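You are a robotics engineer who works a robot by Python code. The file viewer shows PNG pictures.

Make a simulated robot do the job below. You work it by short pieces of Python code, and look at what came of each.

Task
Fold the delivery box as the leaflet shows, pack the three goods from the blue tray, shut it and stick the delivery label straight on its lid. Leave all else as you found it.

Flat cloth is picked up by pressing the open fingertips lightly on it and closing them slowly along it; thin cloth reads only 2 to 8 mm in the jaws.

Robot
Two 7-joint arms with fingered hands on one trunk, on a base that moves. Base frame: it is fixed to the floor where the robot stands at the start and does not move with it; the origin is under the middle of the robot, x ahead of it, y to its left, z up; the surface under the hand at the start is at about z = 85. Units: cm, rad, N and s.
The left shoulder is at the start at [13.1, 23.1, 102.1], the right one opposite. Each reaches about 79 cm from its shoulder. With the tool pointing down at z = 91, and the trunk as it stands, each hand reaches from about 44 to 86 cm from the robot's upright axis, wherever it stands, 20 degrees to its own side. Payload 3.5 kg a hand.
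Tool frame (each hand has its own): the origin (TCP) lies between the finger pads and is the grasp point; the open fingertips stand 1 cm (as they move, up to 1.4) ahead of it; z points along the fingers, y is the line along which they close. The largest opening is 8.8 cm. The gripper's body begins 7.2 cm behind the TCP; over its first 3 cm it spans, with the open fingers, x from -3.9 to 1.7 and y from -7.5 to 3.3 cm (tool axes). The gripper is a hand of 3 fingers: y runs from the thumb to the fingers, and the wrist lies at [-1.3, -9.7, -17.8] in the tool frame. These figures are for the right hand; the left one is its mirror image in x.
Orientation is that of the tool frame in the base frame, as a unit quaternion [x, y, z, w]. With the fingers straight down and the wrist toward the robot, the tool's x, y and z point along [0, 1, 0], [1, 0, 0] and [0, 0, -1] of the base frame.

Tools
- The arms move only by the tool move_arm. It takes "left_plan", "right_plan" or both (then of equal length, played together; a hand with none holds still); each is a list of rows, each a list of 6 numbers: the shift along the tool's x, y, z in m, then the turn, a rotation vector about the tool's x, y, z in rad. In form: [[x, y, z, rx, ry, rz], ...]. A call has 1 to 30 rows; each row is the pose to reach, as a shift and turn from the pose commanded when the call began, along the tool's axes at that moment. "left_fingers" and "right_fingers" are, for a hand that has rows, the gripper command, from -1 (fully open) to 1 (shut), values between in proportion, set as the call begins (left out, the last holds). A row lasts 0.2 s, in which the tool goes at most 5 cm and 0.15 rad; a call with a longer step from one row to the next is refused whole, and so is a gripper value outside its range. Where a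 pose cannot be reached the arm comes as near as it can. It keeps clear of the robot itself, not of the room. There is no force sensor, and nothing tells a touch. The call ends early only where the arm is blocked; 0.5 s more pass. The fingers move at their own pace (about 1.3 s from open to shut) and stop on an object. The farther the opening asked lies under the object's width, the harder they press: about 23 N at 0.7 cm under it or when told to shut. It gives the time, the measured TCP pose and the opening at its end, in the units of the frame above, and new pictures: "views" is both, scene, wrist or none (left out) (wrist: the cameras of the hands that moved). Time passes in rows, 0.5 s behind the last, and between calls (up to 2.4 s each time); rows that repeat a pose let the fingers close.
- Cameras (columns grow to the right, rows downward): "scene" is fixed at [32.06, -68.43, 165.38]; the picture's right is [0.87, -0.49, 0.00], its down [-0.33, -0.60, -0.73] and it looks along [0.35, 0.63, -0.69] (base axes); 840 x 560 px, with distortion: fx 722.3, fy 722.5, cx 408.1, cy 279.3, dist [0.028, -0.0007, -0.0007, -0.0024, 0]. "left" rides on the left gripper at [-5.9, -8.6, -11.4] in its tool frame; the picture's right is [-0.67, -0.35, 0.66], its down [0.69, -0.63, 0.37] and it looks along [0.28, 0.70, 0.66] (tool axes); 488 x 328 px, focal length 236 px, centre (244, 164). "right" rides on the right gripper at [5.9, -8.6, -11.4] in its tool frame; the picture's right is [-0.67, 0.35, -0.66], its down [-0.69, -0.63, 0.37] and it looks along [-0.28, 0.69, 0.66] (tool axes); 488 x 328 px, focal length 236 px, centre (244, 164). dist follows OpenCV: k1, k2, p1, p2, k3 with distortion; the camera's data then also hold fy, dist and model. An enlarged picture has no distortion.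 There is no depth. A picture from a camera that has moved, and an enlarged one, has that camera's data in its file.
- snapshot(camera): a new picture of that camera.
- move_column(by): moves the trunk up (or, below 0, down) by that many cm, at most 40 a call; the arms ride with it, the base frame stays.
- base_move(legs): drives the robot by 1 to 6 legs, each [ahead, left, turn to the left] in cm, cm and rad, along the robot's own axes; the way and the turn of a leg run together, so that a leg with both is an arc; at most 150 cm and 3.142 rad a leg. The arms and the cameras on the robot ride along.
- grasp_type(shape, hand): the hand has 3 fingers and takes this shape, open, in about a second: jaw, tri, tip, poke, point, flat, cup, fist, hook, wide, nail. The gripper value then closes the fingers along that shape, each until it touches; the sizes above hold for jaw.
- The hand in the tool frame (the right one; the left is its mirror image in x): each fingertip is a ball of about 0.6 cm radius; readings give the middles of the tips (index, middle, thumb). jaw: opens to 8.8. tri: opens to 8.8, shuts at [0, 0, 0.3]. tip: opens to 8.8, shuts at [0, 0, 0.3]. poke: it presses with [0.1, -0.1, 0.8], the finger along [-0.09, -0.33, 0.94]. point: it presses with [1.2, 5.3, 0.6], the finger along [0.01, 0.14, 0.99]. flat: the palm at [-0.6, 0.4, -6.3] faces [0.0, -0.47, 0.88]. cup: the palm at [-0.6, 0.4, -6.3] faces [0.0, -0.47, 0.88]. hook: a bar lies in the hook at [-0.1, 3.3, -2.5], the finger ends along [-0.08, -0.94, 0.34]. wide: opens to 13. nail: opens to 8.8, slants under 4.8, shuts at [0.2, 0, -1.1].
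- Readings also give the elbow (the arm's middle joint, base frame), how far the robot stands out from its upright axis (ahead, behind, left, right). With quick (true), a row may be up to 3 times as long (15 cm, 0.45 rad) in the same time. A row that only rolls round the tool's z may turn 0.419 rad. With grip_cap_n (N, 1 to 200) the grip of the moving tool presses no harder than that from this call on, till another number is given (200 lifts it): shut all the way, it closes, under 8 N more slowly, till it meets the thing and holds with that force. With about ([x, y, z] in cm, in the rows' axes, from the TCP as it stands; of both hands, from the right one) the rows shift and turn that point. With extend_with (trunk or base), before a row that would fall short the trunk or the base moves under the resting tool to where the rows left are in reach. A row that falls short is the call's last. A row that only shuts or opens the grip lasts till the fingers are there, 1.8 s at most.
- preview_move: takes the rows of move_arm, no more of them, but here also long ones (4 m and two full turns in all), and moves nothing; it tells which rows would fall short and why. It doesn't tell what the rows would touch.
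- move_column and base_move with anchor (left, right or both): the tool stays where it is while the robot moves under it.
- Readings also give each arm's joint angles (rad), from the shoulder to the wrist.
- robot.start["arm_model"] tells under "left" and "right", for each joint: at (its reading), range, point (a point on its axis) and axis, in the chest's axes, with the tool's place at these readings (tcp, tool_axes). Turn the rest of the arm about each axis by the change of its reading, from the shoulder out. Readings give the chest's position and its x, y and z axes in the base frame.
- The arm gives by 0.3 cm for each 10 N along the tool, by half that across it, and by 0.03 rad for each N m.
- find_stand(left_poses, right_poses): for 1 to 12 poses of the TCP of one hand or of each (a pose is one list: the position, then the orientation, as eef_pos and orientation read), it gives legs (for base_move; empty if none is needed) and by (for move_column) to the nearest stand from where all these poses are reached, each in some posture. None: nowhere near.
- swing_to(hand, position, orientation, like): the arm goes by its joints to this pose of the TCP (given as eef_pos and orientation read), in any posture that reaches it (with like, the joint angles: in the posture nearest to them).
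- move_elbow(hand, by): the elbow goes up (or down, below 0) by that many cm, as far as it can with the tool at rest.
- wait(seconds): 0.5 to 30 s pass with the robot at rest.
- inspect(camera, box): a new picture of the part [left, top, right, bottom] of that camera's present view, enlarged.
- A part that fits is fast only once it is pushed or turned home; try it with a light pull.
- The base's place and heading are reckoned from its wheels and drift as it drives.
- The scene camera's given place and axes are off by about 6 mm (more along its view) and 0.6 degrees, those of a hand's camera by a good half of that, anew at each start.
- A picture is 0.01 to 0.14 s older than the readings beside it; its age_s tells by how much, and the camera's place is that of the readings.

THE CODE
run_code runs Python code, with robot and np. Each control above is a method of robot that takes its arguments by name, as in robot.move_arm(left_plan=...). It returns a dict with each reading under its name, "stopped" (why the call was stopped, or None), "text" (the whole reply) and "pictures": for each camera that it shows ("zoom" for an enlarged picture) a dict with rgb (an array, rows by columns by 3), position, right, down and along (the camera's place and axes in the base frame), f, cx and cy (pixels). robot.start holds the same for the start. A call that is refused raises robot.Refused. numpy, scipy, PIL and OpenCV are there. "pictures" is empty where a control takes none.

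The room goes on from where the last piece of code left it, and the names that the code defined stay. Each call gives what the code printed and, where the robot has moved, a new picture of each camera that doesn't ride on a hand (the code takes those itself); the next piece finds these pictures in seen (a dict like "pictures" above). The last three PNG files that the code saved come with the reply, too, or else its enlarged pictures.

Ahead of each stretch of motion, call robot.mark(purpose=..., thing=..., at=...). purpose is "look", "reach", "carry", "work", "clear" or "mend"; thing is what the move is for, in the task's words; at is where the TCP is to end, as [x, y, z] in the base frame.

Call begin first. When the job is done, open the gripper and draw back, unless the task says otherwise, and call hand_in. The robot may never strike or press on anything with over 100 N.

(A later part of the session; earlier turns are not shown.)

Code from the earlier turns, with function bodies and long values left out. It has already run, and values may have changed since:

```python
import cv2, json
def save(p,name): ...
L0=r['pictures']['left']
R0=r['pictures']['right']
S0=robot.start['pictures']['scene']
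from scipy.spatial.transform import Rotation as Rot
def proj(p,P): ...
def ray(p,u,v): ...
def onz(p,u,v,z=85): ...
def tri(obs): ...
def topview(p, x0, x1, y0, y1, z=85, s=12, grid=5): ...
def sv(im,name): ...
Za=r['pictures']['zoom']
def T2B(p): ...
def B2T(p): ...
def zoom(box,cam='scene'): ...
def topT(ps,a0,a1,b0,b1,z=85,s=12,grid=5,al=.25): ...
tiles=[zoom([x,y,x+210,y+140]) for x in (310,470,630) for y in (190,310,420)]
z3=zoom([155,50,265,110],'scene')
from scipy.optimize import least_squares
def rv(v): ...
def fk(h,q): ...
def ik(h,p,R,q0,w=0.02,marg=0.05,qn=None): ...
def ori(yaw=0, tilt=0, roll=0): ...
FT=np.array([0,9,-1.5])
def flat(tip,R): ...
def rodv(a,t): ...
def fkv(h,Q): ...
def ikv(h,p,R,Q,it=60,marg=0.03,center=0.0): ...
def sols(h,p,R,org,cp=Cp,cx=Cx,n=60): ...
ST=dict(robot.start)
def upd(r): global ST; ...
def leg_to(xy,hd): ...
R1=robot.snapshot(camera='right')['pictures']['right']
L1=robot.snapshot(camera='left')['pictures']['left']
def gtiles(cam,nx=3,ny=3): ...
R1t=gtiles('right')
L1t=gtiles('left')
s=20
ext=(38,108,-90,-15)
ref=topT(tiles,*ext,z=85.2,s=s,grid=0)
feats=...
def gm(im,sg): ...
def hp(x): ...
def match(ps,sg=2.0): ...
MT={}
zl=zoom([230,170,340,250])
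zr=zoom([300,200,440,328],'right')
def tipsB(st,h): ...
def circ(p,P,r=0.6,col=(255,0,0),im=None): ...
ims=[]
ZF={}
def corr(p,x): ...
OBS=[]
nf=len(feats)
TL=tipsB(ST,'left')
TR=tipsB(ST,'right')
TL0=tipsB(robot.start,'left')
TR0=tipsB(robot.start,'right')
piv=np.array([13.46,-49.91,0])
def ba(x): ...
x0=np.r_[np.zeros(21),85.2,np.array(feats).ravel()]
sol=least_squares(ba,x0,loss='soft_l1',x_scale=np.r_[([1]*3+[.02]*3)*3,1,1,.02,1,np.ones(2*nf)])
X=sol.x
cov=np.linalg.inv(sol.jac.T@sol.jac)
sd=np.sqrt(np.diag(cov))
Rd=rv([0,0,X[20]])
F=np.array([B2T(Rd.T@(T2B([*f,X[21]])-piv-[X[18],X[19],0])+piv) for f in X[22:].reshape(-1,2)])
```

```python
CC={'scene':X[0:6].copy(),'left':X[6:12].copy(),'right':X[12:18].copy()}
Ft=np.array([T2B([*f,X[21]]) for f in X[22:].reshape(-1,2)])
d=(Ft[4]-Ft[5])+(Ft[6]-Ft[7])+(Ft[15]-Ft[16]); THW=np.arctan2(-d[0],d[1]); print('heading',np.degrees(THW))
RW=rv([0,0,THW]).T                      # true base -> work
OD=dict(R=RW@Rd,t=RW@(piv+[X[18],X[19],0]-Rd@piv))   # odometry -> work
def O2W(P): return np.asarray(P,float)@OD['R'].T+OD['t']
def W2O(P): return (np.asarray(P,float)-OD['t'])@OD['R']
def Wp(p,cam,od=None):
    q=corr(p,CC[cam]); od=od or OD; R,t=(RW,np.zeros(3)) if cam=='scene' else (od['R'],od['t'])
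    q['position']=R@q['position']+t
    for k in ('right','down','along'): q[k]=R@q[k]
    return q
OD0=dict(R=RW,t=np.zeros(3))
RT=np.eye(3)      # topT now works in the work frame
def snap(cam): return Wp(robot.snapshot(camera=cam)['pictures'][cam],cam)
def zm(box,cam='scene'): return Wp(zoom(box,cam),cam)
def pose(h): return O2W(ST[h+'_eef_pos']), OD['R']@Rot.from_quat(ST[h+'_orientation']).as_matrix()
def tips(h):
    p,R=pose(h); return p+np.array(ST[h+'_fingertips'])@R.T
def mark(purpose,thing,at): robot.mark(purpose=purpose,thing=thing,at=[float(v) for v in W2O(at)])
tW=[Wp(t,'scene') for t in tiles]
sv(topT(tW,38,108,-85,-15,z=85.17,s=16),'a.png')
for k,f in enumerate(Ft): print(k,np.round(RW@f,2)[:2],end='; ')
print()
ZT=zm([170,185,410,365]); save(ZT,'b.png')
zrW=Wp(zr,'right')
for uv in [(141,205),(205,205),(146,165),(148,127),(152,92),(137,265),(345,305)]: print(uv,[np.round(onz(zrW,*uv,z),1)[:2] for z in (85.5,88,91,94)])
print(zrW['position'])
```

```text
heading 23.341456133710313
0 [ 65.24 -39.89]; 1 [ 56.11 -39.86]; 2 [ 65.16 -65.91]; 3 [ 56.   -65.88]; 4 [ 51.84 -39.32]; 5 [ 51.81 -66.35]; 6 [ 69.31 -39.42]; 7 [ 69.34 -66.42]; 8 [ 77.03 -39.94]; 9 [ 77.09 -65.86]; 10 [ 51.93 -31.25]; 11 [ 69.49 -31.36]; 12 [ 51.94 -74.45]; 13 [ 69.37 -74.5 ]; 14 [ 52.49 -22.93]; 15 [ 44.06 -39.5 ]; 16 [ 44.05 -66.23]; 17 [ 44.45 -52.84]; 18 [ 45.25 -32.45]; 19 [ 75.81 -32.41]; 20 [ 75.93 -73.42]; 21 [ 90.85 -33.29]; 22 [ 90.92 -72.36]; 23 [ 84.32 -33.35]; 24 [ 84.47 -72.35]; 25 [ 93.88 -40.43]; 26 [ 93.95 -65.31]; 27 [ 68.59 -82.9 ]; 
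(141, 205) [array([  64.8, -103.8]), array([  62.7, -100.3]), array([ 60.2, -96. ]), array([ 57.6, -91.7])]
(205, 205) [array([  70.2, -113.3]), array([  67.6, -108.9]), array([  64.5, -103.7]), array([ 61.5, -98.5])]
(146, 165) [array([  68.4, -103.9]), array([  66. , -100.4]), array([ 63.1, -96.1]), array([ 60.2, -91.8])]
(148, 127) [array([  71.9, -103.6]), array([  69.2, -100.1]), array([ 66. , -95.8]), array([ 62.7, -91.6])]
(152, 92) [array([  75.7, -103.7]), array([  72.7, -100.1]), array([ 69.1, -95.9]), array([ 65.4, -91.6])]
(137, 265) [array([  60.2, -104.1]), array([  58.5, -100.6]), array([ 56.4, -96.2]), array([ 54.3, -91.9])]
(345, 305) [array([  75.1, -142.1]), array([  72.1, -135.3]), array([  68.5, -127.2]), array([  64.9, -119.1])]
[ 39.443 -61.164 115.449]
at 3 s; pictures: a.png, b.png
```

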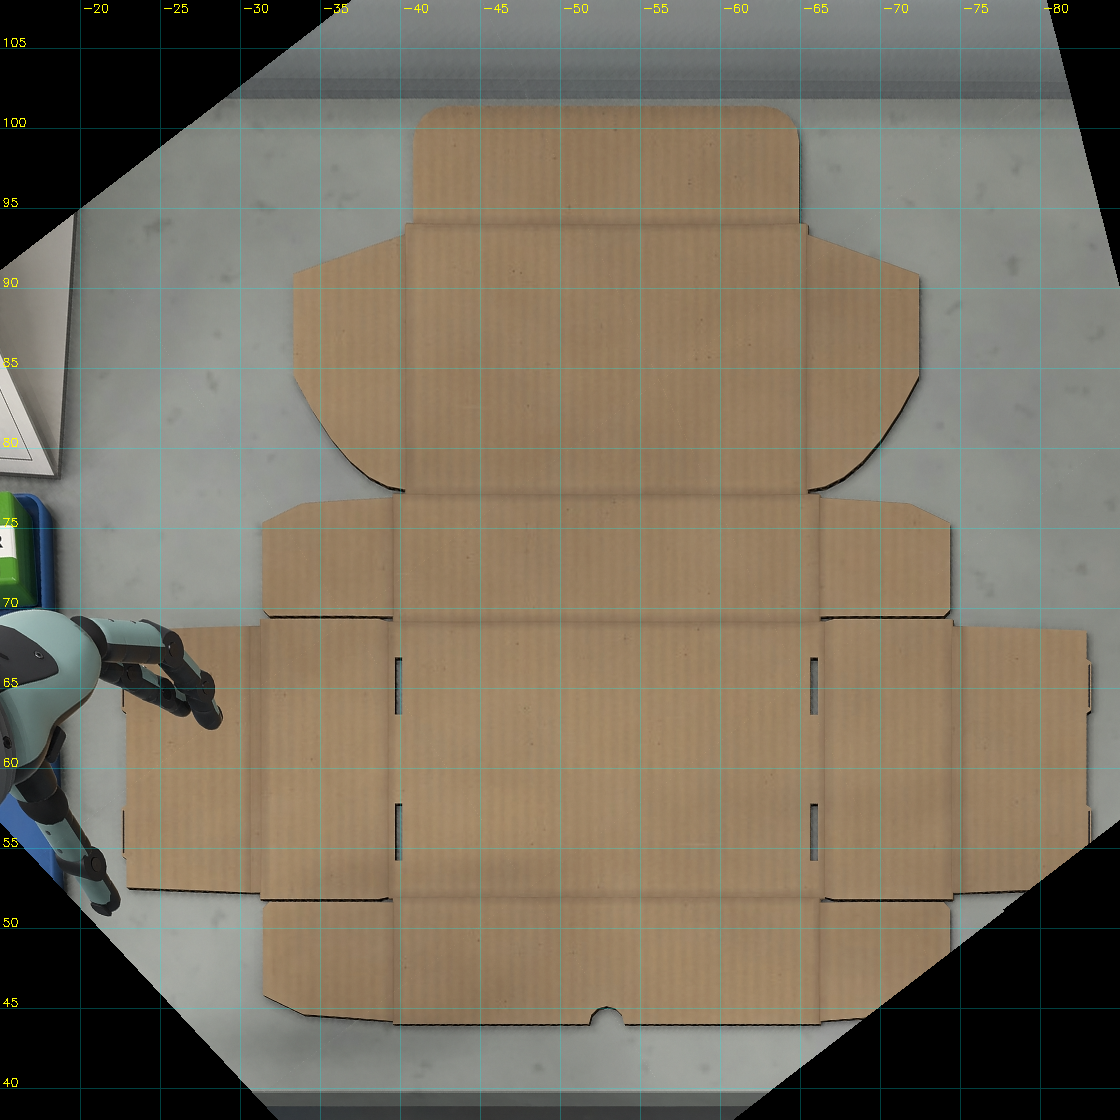

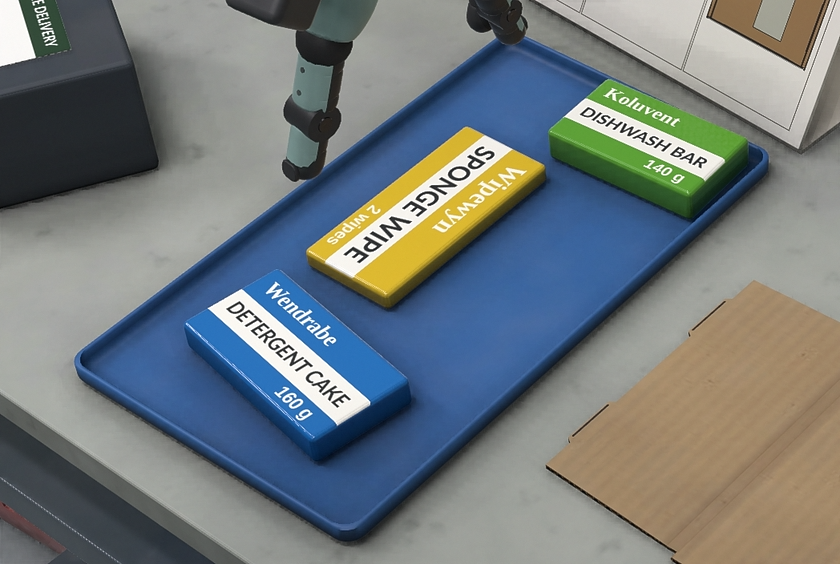

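```python
CMD={h:pose(h) for h in ('left','right')}
def chestW():
    c=np.array(ST['chest axes']).T; u,_,vt=np.linalg.svd(c); return O2W(ST['chest position']),OD['R']@(u@vt)
def solsW(h,p,R,n=80):
    cp,cx=chestW(); return sols(h,p,R,np.zeros(3),cp,cx,n)
def fkW(h,Q):
    cp,cx=chestW(); P,R,pts,ax=fkv(h,np.atleast_2d(Q)); return P@cx.T+cp,cx@R,pts@cx.T+cp
def track(h,rows,q=None,center=0.05,show=True):
    cp,cx=chestW(); q=np.array(ST[h+'_joint angles'] if q is None else q)[None]; out=[]
    for i,(p,R) in enumerate(rows):
        q,e,pts=ikv(h,cx.T@(p-cp),cx.T@R,q,it=14,center=center); out.append((q[0],e[0],pts[0]@cx.T+cp))
        if show and (i%show==0 or i==len(rows)-1): print(i,np.round(q[0],2),'err %.2f'%e[0],'elbow',np.round(out[-1][2][3]),'wrist',np.round(out[-1][2][5]))
    return out
def slerp(R0,R1,t): return R0@rv(t*Rot.from_matrix(R0.T@R1).as_rotvec())
def ang(R0,R1): return np.linalg.norm(Rot.from_matrix(R0.T@R1).as_rotvec())
def dense(wps,rnd=0):
    P=[];Rr=[]
    for (p0,R0),(p1,R1) in zip(wps[:-1],wps[1:]):
        m=max(2,int(max(np.linalg.norm(np.subtract(p1,p0))/0.2,ang(R0,R1)/0.006)))
        for t in np.arange(m)/m: P.append((1-t)*np.array(p0,float)+t*np.array(p1,float)); Rr.append(slerp(R0,R1,t))
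    P.append(np.array(wps[-1][0],float)); Rr.append(wps[-1][1]); P=np.array(P)
    if rnd:
        k=int(rnd/0.2); Q=P.copy(); n=len(P); qs=Rot.from_matrix(np.array(Rr)); R2=[]
        for i in range(n):
            w=min(k,i,n-1-i); Q[i]=P[i-w:i+w+1].mean(0); R2.append(qs[i-w:i+w+1].mean().as_matrix())
        P=Q; Rr=R2
    return P,Rr
def path(h,wps,ds=4.0,dr=0.125,n=None,rnd=0,ease=True,start=None):
    P,Rr=dense([start or CMD[h]]+list(wps),rnd)
    st=np.array([max(np.linalg.norm(P[i+1]-P[i])/ds,ang(Rr[i],Rr[i+1])/dr) for i in range(len(P)-1)]); s=np.r_[0,np.cumsum(st)]
    n=n or max(1,int(np.ceil(s[-1]+(1 if ease else 0)-1e-6)))
    w=np.ones(n)
    if ease and n>=3: w[0]=.6; w[-1]=.4
    T=np.cumsum(w)/w.sum()*s[-1]; rows=[]
    for t in T:
        i=min(max(np.searchsorted(s,t)-1,0),len(P)-2); f=np.clip((t-s[i])/max(st[i],1e-9),0,1)
        rows.append((P[i]+f*(P[i+1]-P[i]),slerp(Rr[i],Rr[i+1],f)))
    return rows
def rel(h,rows):
    p0,R0=CMD[h]; return [[float(v) for v in np.r_[R0.T@(p-p0)/100,Rot.from_matrix(R0.T@R).as_rotvec()]] for p,R in rows]
def args(L,R):
    n=max(len(L or []),len(R or [])); kw={}
    for h,rows in (('left',L),('right',R)):
        if rows: kw[h+'_plan']=rel(h,list(rows)+[rows[-1]]*(n-len(rows)))
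    return kw
def prev(L=None,R=None): print(robot.preview_move(**args(L,R))['text'])
def rep(h):
    p,R=pose(h); pc,Rc=CMD[h]
    print(h,'tcp',np.round(p,2),'off',np.round(p-pc,2),'rot',np.round(np.degrees(Rot.from_matrix(R@Rc.T).as_rotvec()),1),'w',ST[h+'_width'],'q',np.round(ST[h+'_joint angles'],2),'elbow',np.round(O2W(ST[h+'_elbow'])))
    print('   tips',np.round(tips(h),2).tolist(),'tool',ST[h+'_fingertips'])
def go(L=None,R=None,lf=None,rf=None,**kw):
    k=args(L,R)
    if lf is not None: k['left_fingers']=float(lf)
    if rf is not None: k['right_fingers']=float(rf)
    r=upd(robot.move_arm(**k,**kw)); 
    for h,rows in (('left',L),('right',R)):
        if rows: CMD[h]=rows[-1]
    odd=[l for l in r['text'].split('\n') if not l.startswith(('t:','left_','right_','trunk','robot x','stands','chest','at '))]
    if r['stopped'] or odd: print('STOP',r['stopped'],odd)
    for h,rows in (('left',L),('right',R)):
        if rows: rep(h)
    if r['stopped']: raise RuntimeError('stopped')
    return r
def sync(*hs):
    for h in hs: CMD[h]=pose(h)
def quat(R): return [float(v) for v in Rot.from_matrix(OD['R'].T@R).as_quat()]
def pv(p): return [float(v) for v in W2O(p)]
print(chestW()); print(CMD)
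pr,Rr_=flat([57,-74,100],ori(85,8)); o=solsW('right',pr,Rr_); print(pr,o)
for s_ in o:
    Q=np.linspace(ST['right_joint angles'],o[s_][1],11); P,R,pts=fkW('right',Q); print(s_); print(np.round(np.c_[P,P+R@FT,pts[:,5]]))
```

```text
(array([ -0.529, -51.426, 100.95 ]), array([[ 0.945, -0.005,  0.328],
       [ 0.004,  1.   ,  0.003],
       [-0.328, -0.001,  0.945]]))
{'left': (array([ 44.785, -26.054, 114.59 ]), array([[-0.006,  1.   , -0.002],
       [ 1.   ,  0.006, -0.001],
       [-0.001, -0.002, -1.   ]])), 'right': (array([ 47.79 , -66.748, 104.26 ]), array([[-0.003,  1.   , -0.001],
       [ 1.   ,  0.003, -0.003],
       [-0.003, -0.001, -1.   ]]))}
[ 56.241 -82.671  97.262] {1: (np.float64(0.795827176891601), array([ 1.928,  1.217, -1.406,  0.831, -1.245,  1.927,  1.156]), array([ 28.176, -93.472, 108.607])), -1: (np.float64(0.26491911486787556), array([ 2.291,  0.53 ,  2.301,  0.822, -0.523, -2.564, -1.048]), array([ 33.365, -77.706, 113.306]))}
1
[[ 47. -67. 105.  56. -67. 106.  38. -68. 122.]
 [ 49. -67. 104.  57. -70. 104.  41. -70. 123.]
 [ 51. -67. 104.  57. -74. 102.  43. -72. 122.]
 [ 53. -69. 104.  55. -76.  99.  46. -74. 122.]
 [ 55. -70. 103.  53. -77.  97.  49. -76. 121.]
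 [ 57. -73. 102.  51. -77.  96.  51. -79. 120.]
 [ 58. -75. 101.  50. -76.  95.  53. -82. 119.]
 [ 58. -78.  99.  50. -74.  96.  54. -85. 118.]
 [ 57. -80.  98.  51. -73.  97.  55. -88. 117.]
 [ 57. -81.  97.  54. -73.  99.  56. -92. 115.]
 [ 56. -83.  97.  57. -74. 100.  56. -95. 114.]]
-1
[[  47.  -67.  105.   56.  -67.  106.   38.  -68.  122.]
 [  45.  -55.  122.   52.  -53.  127.   32.  -67.  132.]
 [  34.  -51.  142.   39.  -51.  149.   26.  -70.  140.]
 [  19.  -61.  157.   22.  -63.  166.   21.  -77.  145.]
 [   8.  -82.  164.   12.  -87.  170.   18.  -85.  147.]
 [   8. -106.  158.   14. -112.  162.   19.  -95.  145.]
 [  20. -122.  143.   27. -127.  145.   24. -103.  141.]
 [  36. -125.  125.   45. -126.  125.   31. -107.  134.]
 [  50. -114.  110.   58. -110.  110.   40. -107.  127.]
 [  56.  -98.  101.   61.  -90.  102.   49. -103.  120.]
 [  56.  -83.   97.   57.  -74.  100.   56.  -95.  114.]]
at 3 s; pictures: none, as the robot has not moved
```

```python
mark('reach','back wall of the delivery box',pr)
r=upd(robot.grasp_type(shape='flat',hand='right'))
r=upd(robot.swing_to(hand='right',position=pv(pr),orientation=quat(Rr_),like=[float(v) for v in o[1][1]])); print(r['text'])
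CMD['right']=(pr,Rr_); rep('right')
def zat(P,w=140,cam='scene',base=None):
    b=base or (Wp(S0,'scene') if cam=='scene' else snap(cam)); H,Wd=b['rgb'].shape[:2]; h=w*2/3
    u,v=proj(b,np.array(P,float)); u=np.clip(u,w/2,Wd-w/2); v=np.clip(v,h/2,H-h/2)
    return zm([u-w/2,v-h/2,u+w/2,v+h/2],cam)
z=zat(tips('right').mean(0),210); sv(circ(z,tips('right')),'a.png'); ZFlat=z
Rc=snap('right'); sv(circ(Rc,tips('right')),'b.png')
```

```text
t: 8.1
left_eef_pos: [51.86, -6.18, 114.54]
left_orientation: [0.552, 0.834, 0.0, 0.0]
left_width: 8.77
left_shape: jaw
left_fingertips: [[-0.46, 4.86, 0.2], [0.92, 5.02, 0.28], [0.04, -5.07, 0.12]]
left_joint angles: [2.189, 1.421, -0.939, 1.731, 2.4, -2.241, 1.632]
left_elbow: [22.34, 3.03, 114.93]
right_eef_pos: [84.19, -53.67, 97.26]
right_orientation: [-0.153, 0.986, 0.069, -0.012]
right_width: 0.0
right_shape: flat
right_fingertips: [[0.84, 7.93, -1.79], [-0.92, 8.91, -1.62], [3.37, 4.84, -4.05]]
right_joint angles: [1.911, 1.236, -1.358, 0.874, -1.269, 1.916, 1.194]
right_elbow: [62.21, -75.42, 108.85]
trunk travel left (down, up): [-10.0, 35.5]
robot x, y, heading: [13.45, -49.9, 0.397]
stands out: [69.3, 24.2, 52.1, 49.9]
chest position: [19.8, -47.03, 100.92]
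chest axes: [[0.8703, 0.3687, -0.3266], [-0.3901, 0.9208, 0.0002], [0.3008, 0.1272, 0.9452]]
right tcp [ 56.24 -82.53  97.26] off [-0.    0.14 -0.  ] rot [ 0.   0.1 -0. ] w 0.0 q [ 1.91  1.24 -1.36  0.87 -1.27  1.92  1.19] elbow [ 28. -94. 109.]
   tips [[56.07, -74.89, 100.14], [57.91, -74.05, 100.11], [53.26, -78.03, 101.95]] tool [[0.84, 7.93, -1.79], [-0.92, 8.91, -1.62], [3.37, 4.84, -4.05]]
at 8 s; pictures: scene, a.png, b.png
```

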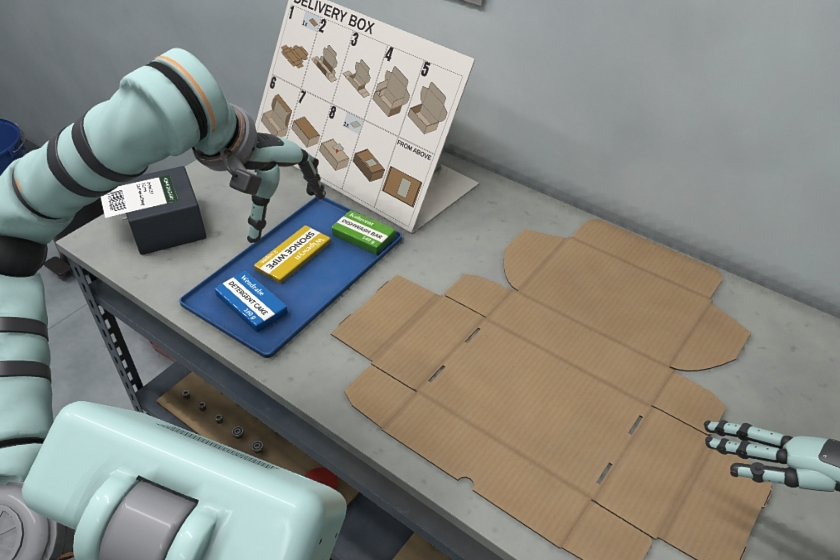

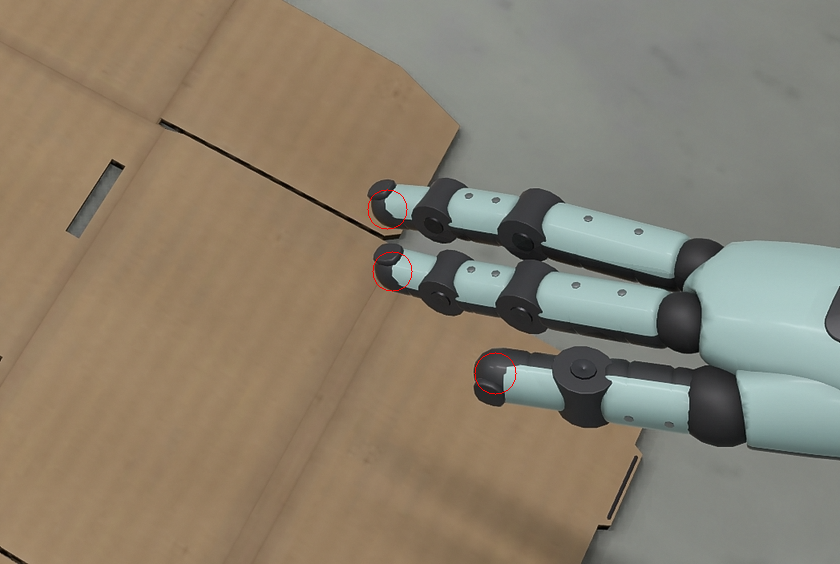

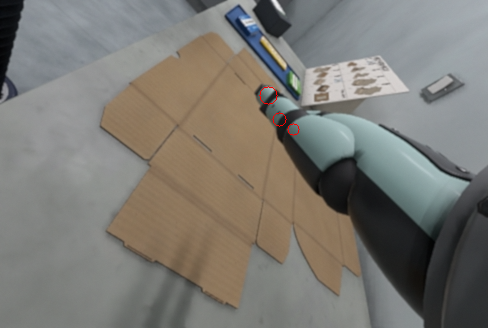

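```python
def about(p,R,c,axis,deg):
    Rm=rv(np.array(axis,float)*np.radians(deg)); return np.array(c)+Rm@(np.array(p)-np.array(c)),Rm@R
RL=ori(0,-0.6)
pl=np.array([58.0,-47,86.4])
rows=path('left',[(pl+[0,0,6],RL),(pl,RL)],ds=4.5,rnd=4)
EDGE=39.75
drag=(pl+[-16.1,0,-.6],RL); rock=about(*drag,[EDGE,0,85],[0,-1,0],20)
track('left',rows+path('left',[drag,rock],start=rows[-1]),show=4)
prev(L=[rows[-1],drag,rock])
mark('reach','delivery box blank',pl)
go(L=rows)
go(L=[(pl+[0,0,-.3],RL),(pl+[0,0,-.6],RL)])
z=zat(tips('left').mean(0),210); sv(circ(z,tips('left')),'a.png')
```

```text
0 [ 2.16  1.39 -0.97  1.74  2.32 -2.16  1.61] err 0.00 elbow [ 22.  -7. 114.] wrist [ 36. -26. 131.]
4 [ 2.02  1.08 -1.12  1.72  1.93 -1.89  1.7 ] err 0.00 elbow [ 30. -13. 111.] wrist [ 43. -37. 119.]
8 [ 1.86  0.74 -1.22  1.5   1.55 -1.66  1.69] err 0.00 elbow [ 34. -21. 104.] wrist [ 48. -46. 106.]
12 [ 1.86  0.87 -1.3   1.96  1.6  -1.8   2.09] err 0.00 elbow [ 33. -17. 105.] wrist [ 38. -46. 104.]
16 [ 1.98  0.86 -1.5   2.35  1.44 -2.06  2.65] err 0.00 elbow [ 33. -18. 107.] wrist [ 27. -46. 101.]
17 [ 1.98  0.85 -1.53  2.37  1.41 -2.11  2.71] err 0.00 elbow [ 33. -19. 107.] wrist [ 26. -46. 100.]
every row is in reach
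left fingertips at the last pose, as now bent (base frame): [[61.4, -25.5, 88.0], [60.9, -24.1, 88.0], [52.5, -28.6, 84.8]]
STOP None ["left joints allow a turn about the tool's z of: [1.92, -1.396]"]
left tcp [ 57.92 -47.03  86.67] off [-0.08 -0.03  0.27] rot [ 0.1  0.  -0.1] w 8.77 q [ 1.77  0.72 -1.12  1.54  1.5  -1.75  1.72] elbow [ 34. -21. 101.]
   tips [[62.78, -47.5, 86.42], [62.94, -46.12, 86.34], [52.85, -46.98, 86.61]] tool [[-0.46, 4.86, 0.2], [0.92, 5.02, 0.28], [0.04, -5.07, 0.12]]
STOP None ["left joints allow a turn about the tool's z of: [1.92, -1.396]"]
left tcp [ 57.85 -47.15  86.3 ] off [-0.15 -0.15  0.5 ] rot [ 0.  -0.4 -0.2] w 8.72 q [ 1.76  0.72 -1.12  1.55  1.48 -1.74  1.72] elbow [ 35. -20. 101.]
   tips [[62.71, -47.63, 86.09], [62.87, -46.25, 86.01], [52.78, -47.09, 86.19]] tool [[-0.46, 4.86, 0.2], [0.92, 5.02, 0.28], [0.04, -5.07, 0.12]]
at 12 s; pictures: scene, a.png
```

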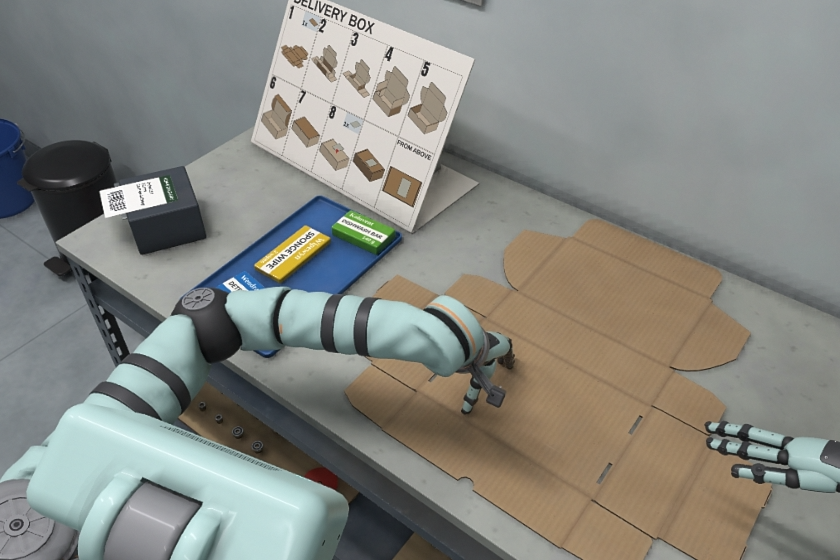

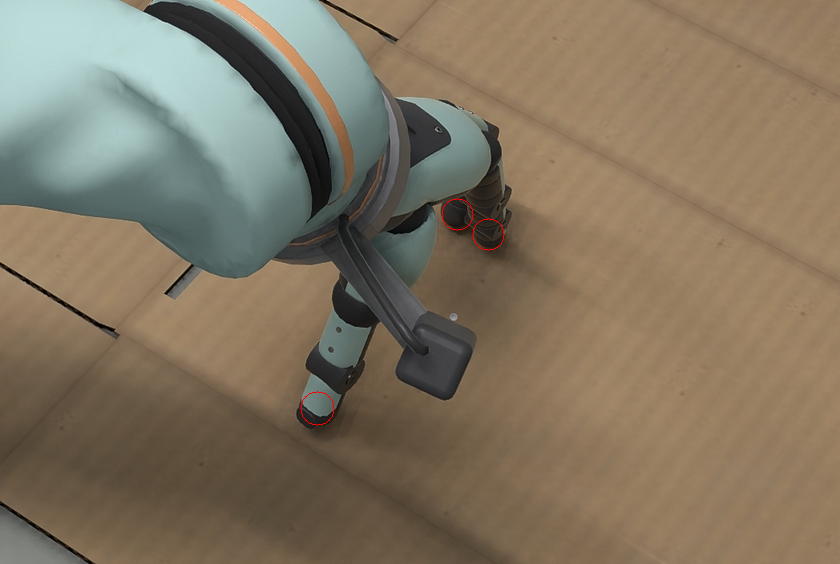

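```python
def go(L=None,R=None,lf=None,rf=None,**kw):
    k=args(L,R)
    if lf is not None: k['left_fingers']=float(lf)
    if rf is not None: k['right_fingers']=float(rf)
    r=upd(robot.move_arm(**k,**kw)); 
    for h,rows in (('left',L),('right',R)):
        if rows: CMD[h]=rows[-1]
    odd=[l for l in r['text'].split('\n') if not l.startswith(('t:','left_','right_','trunk','robot x','stands','chest','at ','left joints allow','right joints allow'))]
    if r['stopped'] or odd: print('STOP',r['stopped'],odd)
    for h,rows in (('left',L),('right',R)):
        if rows: rep(h)
    if r['stopped']: raise RuntimeError('stopped')
    return r
T=tips('left')
z1=zat(T[2],70,'right'); z2=zat(T[0],70,'right'); z3=zat(T[2],90,'left'); z4=zat(T[0],90,'left')
sv(np.vstack([np.hstack([circ(z1,T),circ(z2,T)]),np.hstack([circ(z3,T),circ(z4,T)])]),'a.png')
print(chestW())
```

```text
(array([ -0.447, -51.775, 100.83 ]), array([[ 0.944, -0.005,  0.33 ],
       [ 0.005,  1.   ,  0.001],
       [-0.33 ,  0.001,  0.944]]))
at 12 s; pictures: a.png
```

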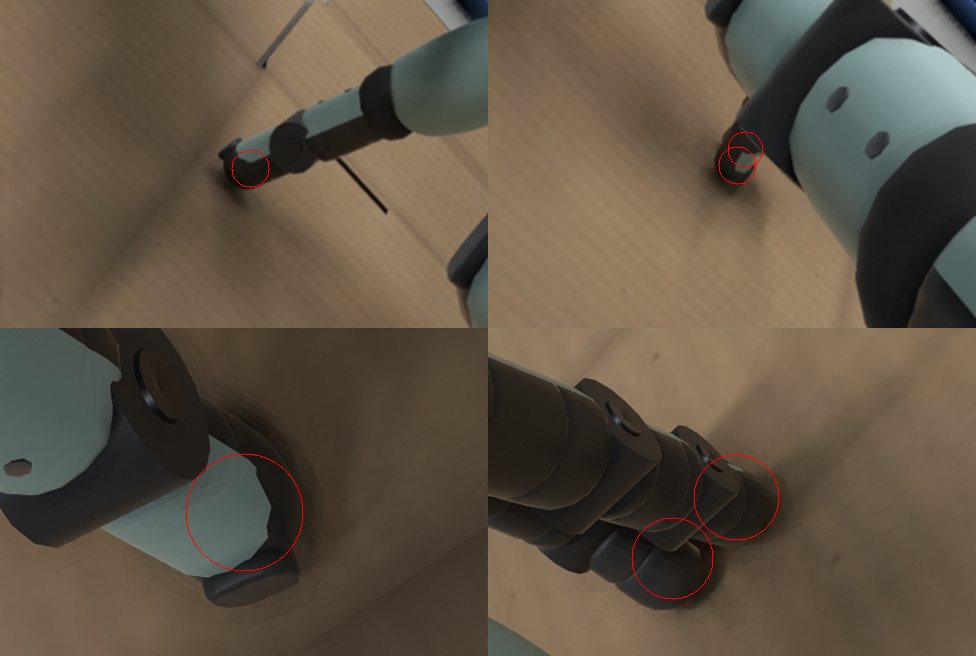

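```python
pd=np.array([41.95,-47,85.7])
mark('work','delivery box blank',pd)
go(L=path('left',[(CMD['left'][0]+[0,0,-.1],RL),(pd,RL)],ds=2.0))
def scene_tiles(x0=290,x1=840,y0=190,y1=560,w=240):
    h=w*2/3; nx=int(np.ceil((x1-x0)/(w*.9))); ny=int(np.ceil((y1-y0)/(h*.9)))
    return [zm([x,y,x+w,y+h]) for x in np.linspace(x0,x1-w,nx) for y in np.linspace(y0,y1-h,ny)]
sv(topT(scene_tiles(),22,92,-90,-15,z=85.2,s=13),'a.png')
sv(topT(snap('right'),22,92,-90,-15,z=85.2,s=13),'b.png')
```

```text
left tcp [ 42.11 -47.1   86.17] off [ 0.16 -0.1   0.47] rot [ 0.1 -1.1 -0.2] w 8.78 q [ 1.86  0.88 -1.25  2.2   1.7  -2.01  2.37] elbow [ 33. -17. 105.]
   tips [[46.97, -47.58, 86.01], [47.13, -46.08, 85.92], [37.05, -47.04, 86.01]] tool [[-0.46, 4.86, 0.2], [1.04, 5.01, 0.3], [0.04, -5.07, 0.12]]
at 15 s; pictures: scene, a.png, b.png
```

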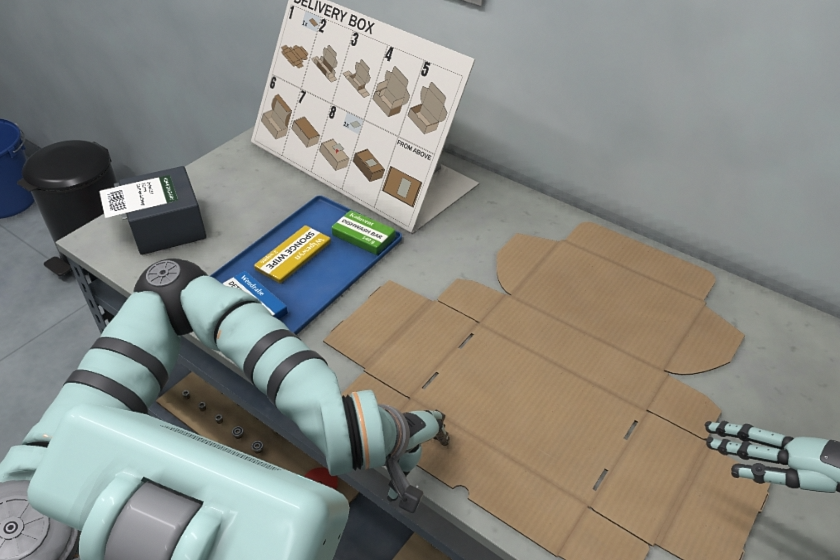

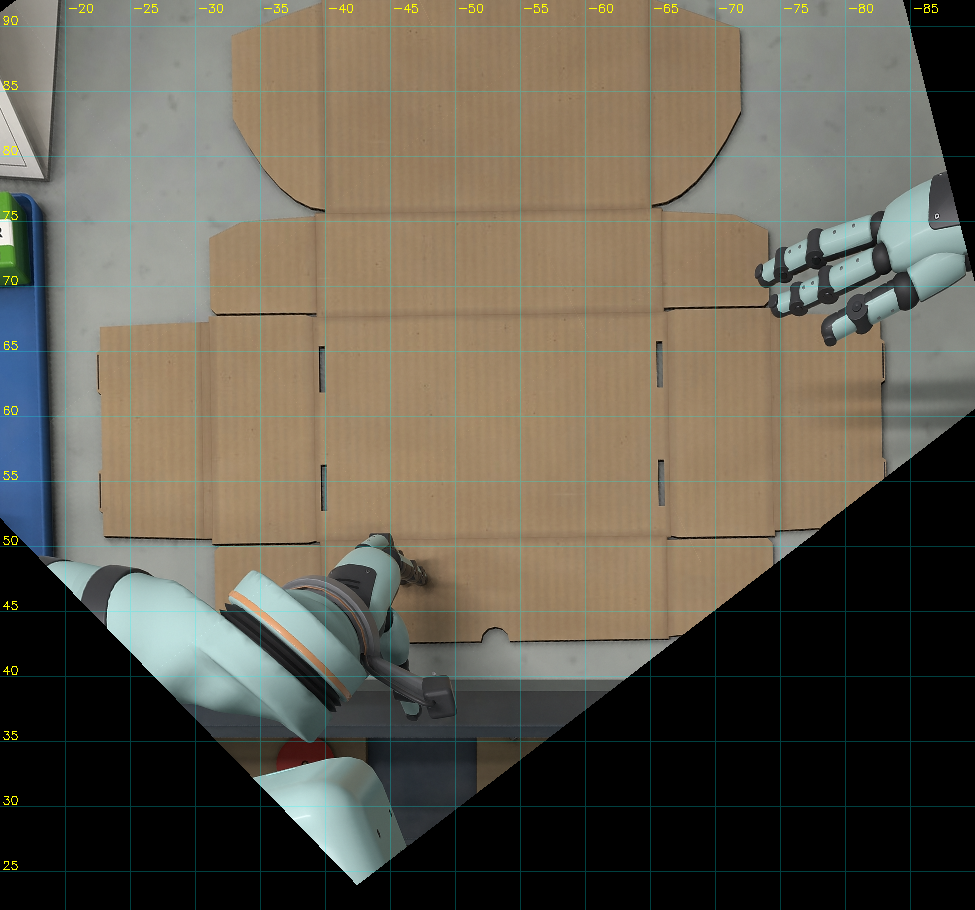

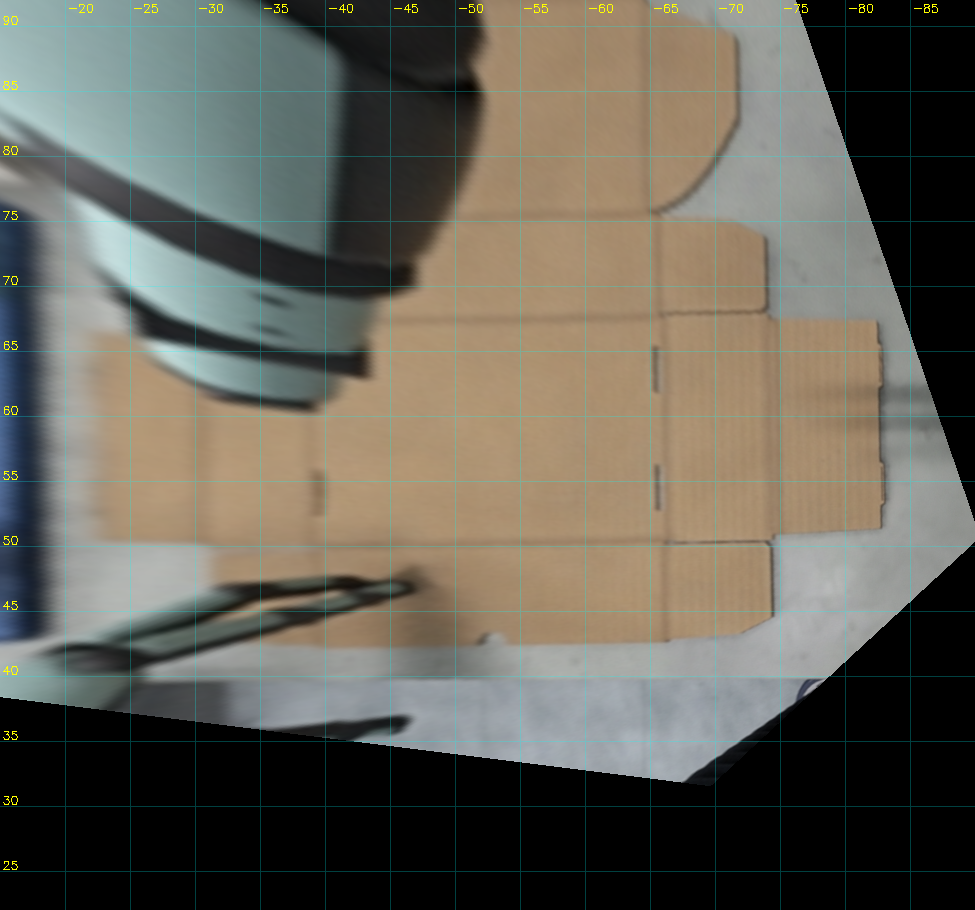

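```python
T=tips('left')
z2=zat(T[0],60,'right'); z4=zat(T[0],90,'left')
mark('mend','delivery box blank',pd+[0,0,-.3])
go(L=[(pd+[0,0,-.3],RL)]*2)
T2=tips('left')
z1=zat(T[0],60,'right'); z3=zat(T[0],90,'left')
sv(np.vstack([np.hstack([circ(z2,T),circ(z1,T2)]),np.hstack([circ(z4,T),circ(z3,T2)])]),'a.png'); print(chestW()[0])
```

```text
left tcp [ 42.11 -47.13  86.15] off [ 0.16 -0.13  0.75] rot [ 0.1 -1.6 -0.2] w 8.74 q [ 1.86  0.88 -1.26  2.2   1.69 -2.02  2.38] elbow [ 33. -17. 105.]
   tips [[46.97, -47.61, 86.04], [47.13, -46.11, 85.94], [37.05, -47.07, 85.94]] tool [[-0.46, 4.86, 0.2], [1.04, 5.01, 0.3], [0.04, -5.07, 0.12]]
[ -0.637 -51.739 100.76 ]
at 15 s; pictures: scene, a.png
```

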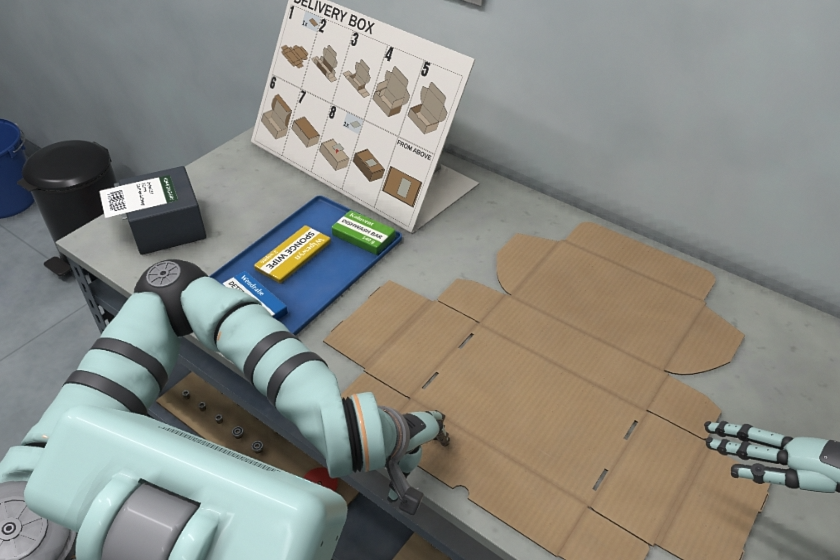

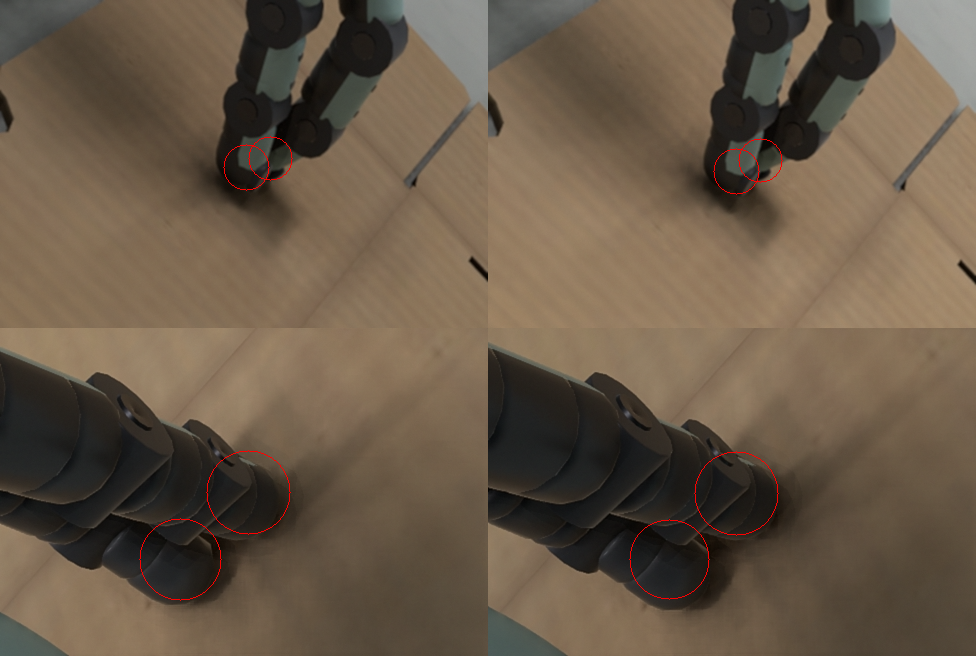

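```python
FM=np.array([-0.92,8.91,-1.62]); FI=np.array([0.84,7.93,-1.79]); FH=np.array([3.37,4.84,-4.05])
def flatp(h,tip,R,ref=FM):
    m=np.array([1 if h=='right' else -1,1,1]); return np.array(tip,float)-R@(ref*m),R
Rp=ori(90,8)
w1=flatp('right',[59,-55,89],Rp); w2=flatp('right',[59,-53.3,86.3],Rp); w3=flatp('right',[59,-53.3,85.35],Rp)
rowsR=path('right',[w1,w2],rnd=3)+[flatp('right',[59,-53.3,85.8],Rp),w3]
end=flatp('right',[44.1,-53.5,85.35],ori(89.2,8))
track('right',rowsR+path('right',[end],start=w3),show=4)
prev(R=[w3,end])
mark('mend','delivery box blank',w3[0])
go(L=path('left',[(np.array([41.95,-47,87.2]),RL)],ds=1),R=rowsR)
```

```text
0 [ 1.9   1.2  -1.35  0.89 -1.26  1.87  1.23] err 0.00 elbow [ 28. -94. 108.] wrist [ 57. -93. 112.]
4 [ 1.79  1.02 -1.29  1.05 -1.21  1.52  1.49] err 0.00 elbow [ 32. -90. 104.] wrist [ 59. -80. 105.]
8 [ 1.73  0.85 -1.29  1.02 -1.21  1.36  1.56] err 0.00 elbow [ 33. -86. 101.] wrist [ 59. -74.  99.]
12 [ 1.63  1.14 -1.26  1.64 -1.24  1.07  1.93] err 0.00 elbow [ 29. -94. 101.] wrist [ 49. -74.  99.]
14 [ 1.6   1.26 -1.27  1.9  -1.27  0.95  2.1 ] err 0.00 elbow [ 27. -97. 102.] wrist [ 44. -74.  99.]
every row is in reach
right fingertips at the last pose, as now bent (base frame): [[60.5, -33.2, 85.4], [61.8, -31.6, 85.3], [59.4, -37.3, 87.1]]
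left tcp [ 42.   -47.15  87.17] off [ 0.05 -0.15 -0.03] rot [-0.1  0.  -0.1] w 8.74 q [ 1.87  0.88 -1.23  2.18  1.75 -2.02  2.36] elbow [ 33. -17. 105.]
   tips [[46.85, -47.62, 86.92], [47.04, -46.25, 86.82], [36.93, -47.1, 87.1]] tool [[-0.46, 4.86, 0.2], [0.91, 5.04, 0.29], [0.04, -5.07, 0.12]]
right tcp [ 58.16 -61.72  82.52] off [0.08 0.18 0.01] rot [ 0.7  0.3 -0.2] w 0.0 q [ 1.73  0.88 -1.31  1.07 -1.17  1.32  1.57] elbow [ 33. -87. 101.]
   tips [[57.24, -54.06, 85.76], [59.08, -53.01, 85.71], [54.83, -57.53, 87.27]] tool [[0.96, 8.05, -2.04], [-0.87, 9.09, -1.84], [3.37, 4.84, -4.05]]
at 18 s; pictures: scene
```

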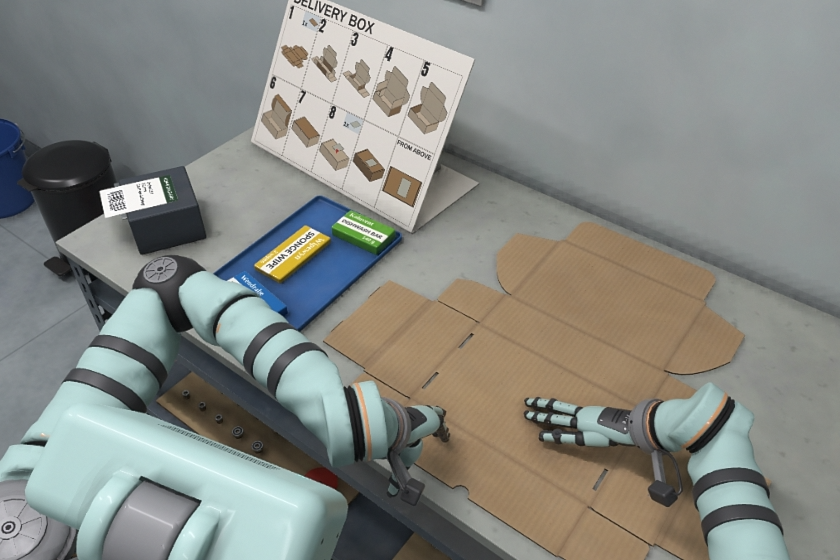

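```python
mark('work','delivery box blank',end[0])
go(R=path('right',[end],ds=2.0))
sv(topT(scene_tiles(),22,92,-90,-15,z=85.17,s=13),'a.png')
sv(topT(snap('left'),22,92,-90,-15,z=85.17,s=13),'b.png')
```

```text
right tcp [ 43.1  -61.98  82.88] off [0.04 0.1  0.37] rot [ 0.9 -0.1 -0.4] w 0.0 q [ 1.62  1.28 -1.29  1.93 -1.24  0.92  2.11] elbow [ 27. -97. 103.]
   tips [[42.25, -54.32, 86.13], [44.19, -53.55, 85.75], [39.82, -57.76, 87.62]] tool [[1.01, 8.05, -2.03], [-0.92, 8.79, -1.53], [3.37, 4.84, -4.05]]
at 21 s; pictures: scene, a.png, b.png
```

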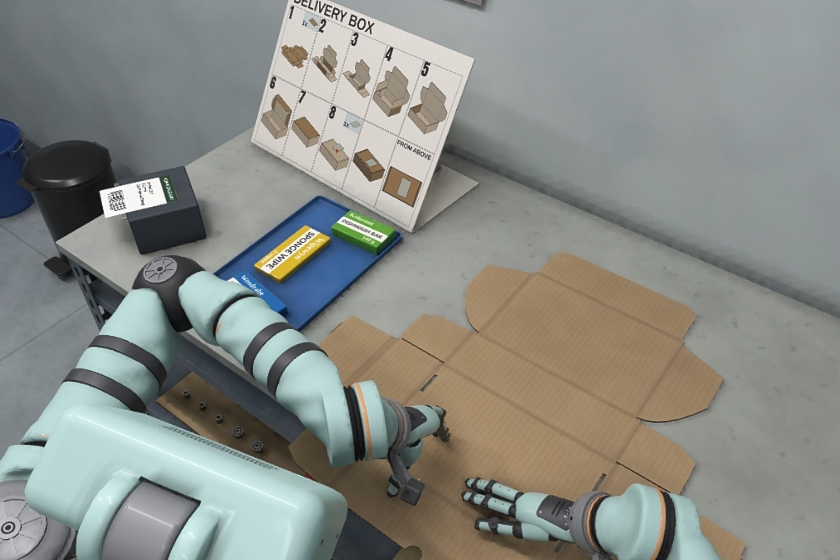

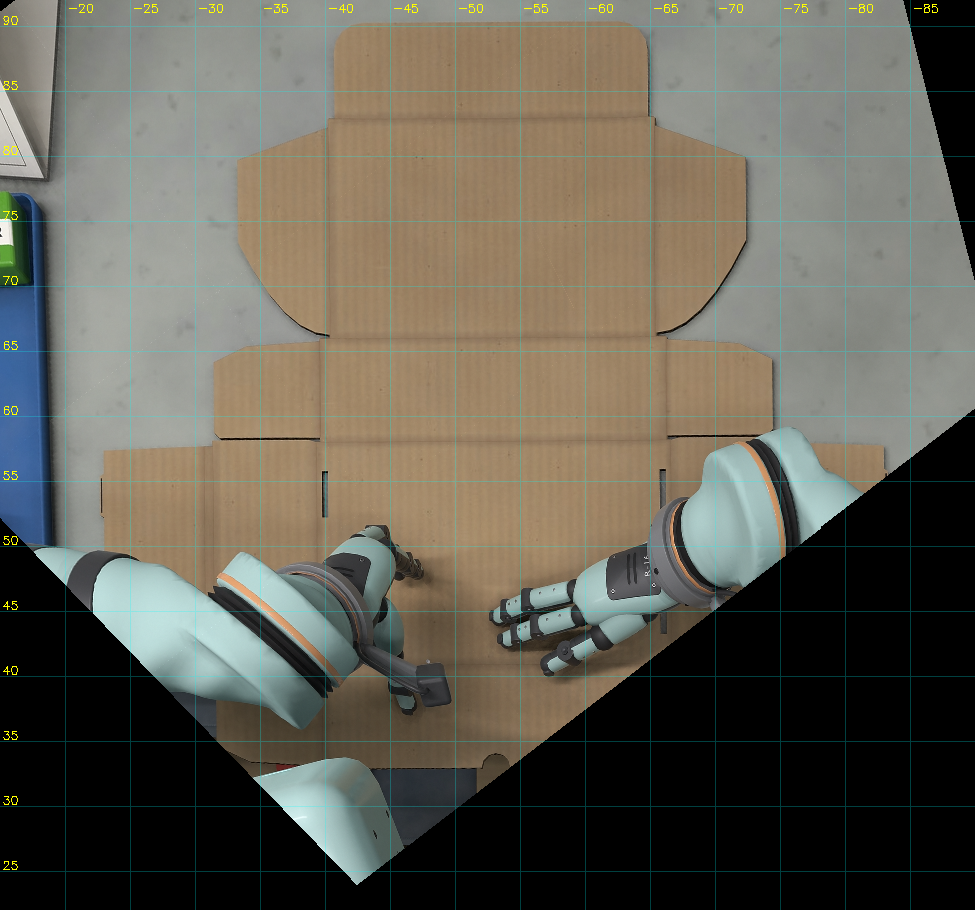

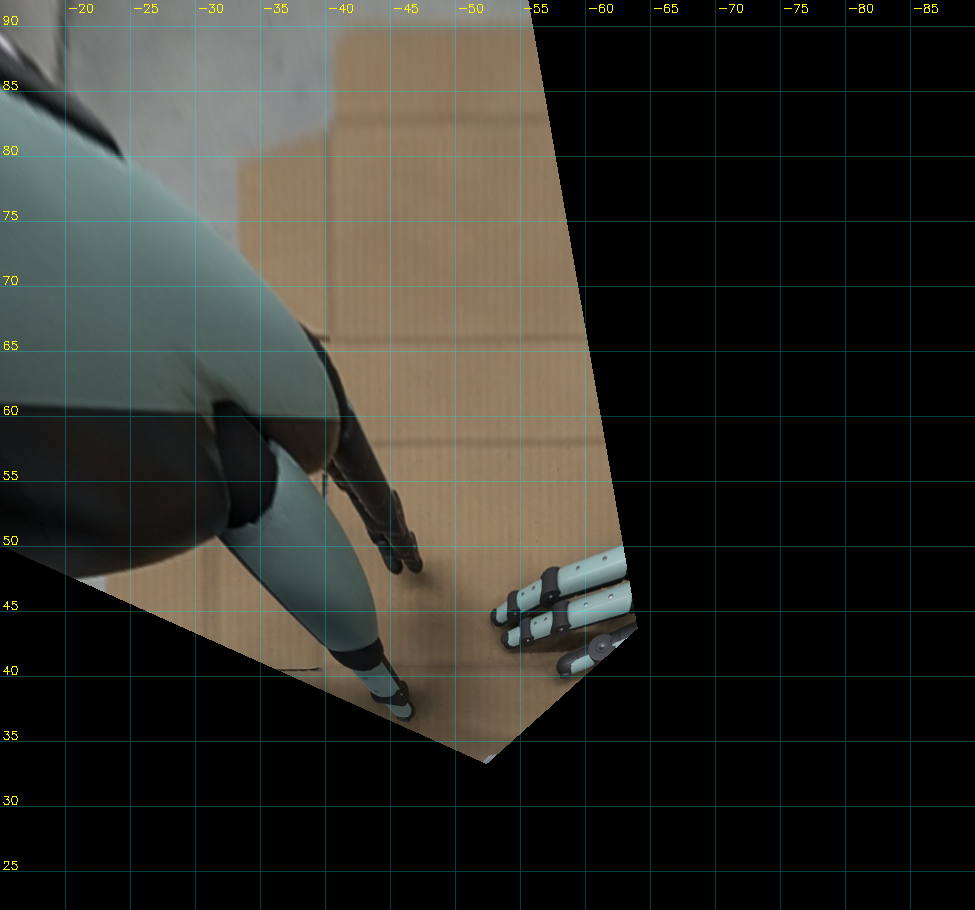

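```python
Rp=ori(89.5,8)
w=[flatp('right',[44.5,-53.3,87.0],Rp),flatp('right',[51,-53.0,87.0],Rp),flatp('right',[51,-53.0,85.55],Rp)]
mark('mend','delivery box blank',w[-1][0])
go(R=path('right',w,ds=2.2,rnd=1))
```

```text
right tcp [ 49.81 -61.51  82.89] off [-0.19  0.08  0.18] rot [ 0.3 -0.   0.3] w 0.0 q [ 1.66  1.11 -1.28  1.59 -1.21  1.09  1.9 ] elbow [ 30. -93. 101.]
   tips [[48.84, -53.84, 86.06], [50.74, -52.91, 85.74], [46.46, -57.3, 87.6]] tool [[1.01, 8.05, -2.03], [-0.89, 8.93, -1.58], [3.37, 4.84, -4.05]]
at 22 s; pictures: scene
```

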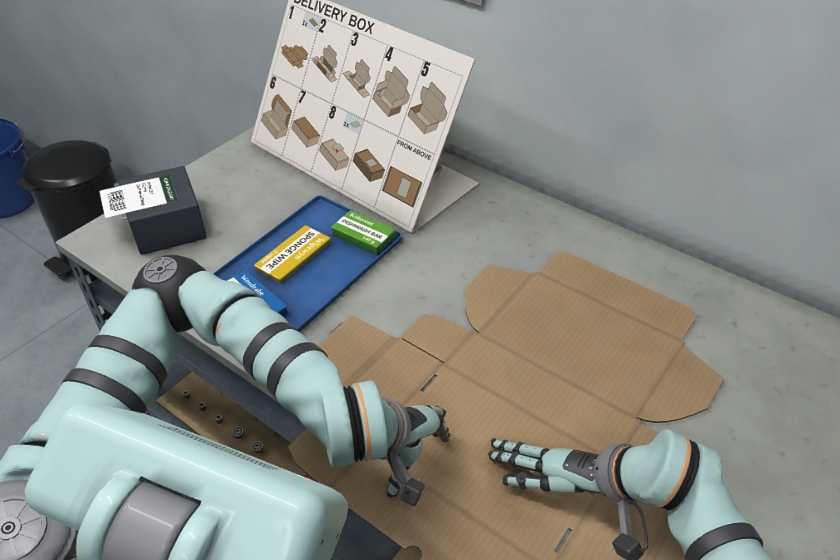

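```python
e=flatp('right',[45.6,-53.0,85.55],Rp)
mark('work','delivery box blank',e[0])
go(R=path('right',[e],ds=1.5))
sv(topT(scene_tiles(),22,92,-90,-15,z=85.17,s=13),'a.png')
```

```text
right tcp [ 44.6  -61.77  82.83] off [-0.   -0.18  0.12] rot [0.2 0.  0.4] w 0.0 q [ 1.63  1.24 -1.28  1.86 -1.25  0.97  2.06] elbow [ 27. -96. 102.]
   tips [[43.61, -54.09, 85.99], [45.55, -53.16, 85.8], [41.24, -57.55, 87.53]] tool [[1.01, 8.05, -2.03], [-0.93, 8.95, -1.71], [3.37, 4.84, -4.05]]
at 25 s; pictures: scene, a.png
```

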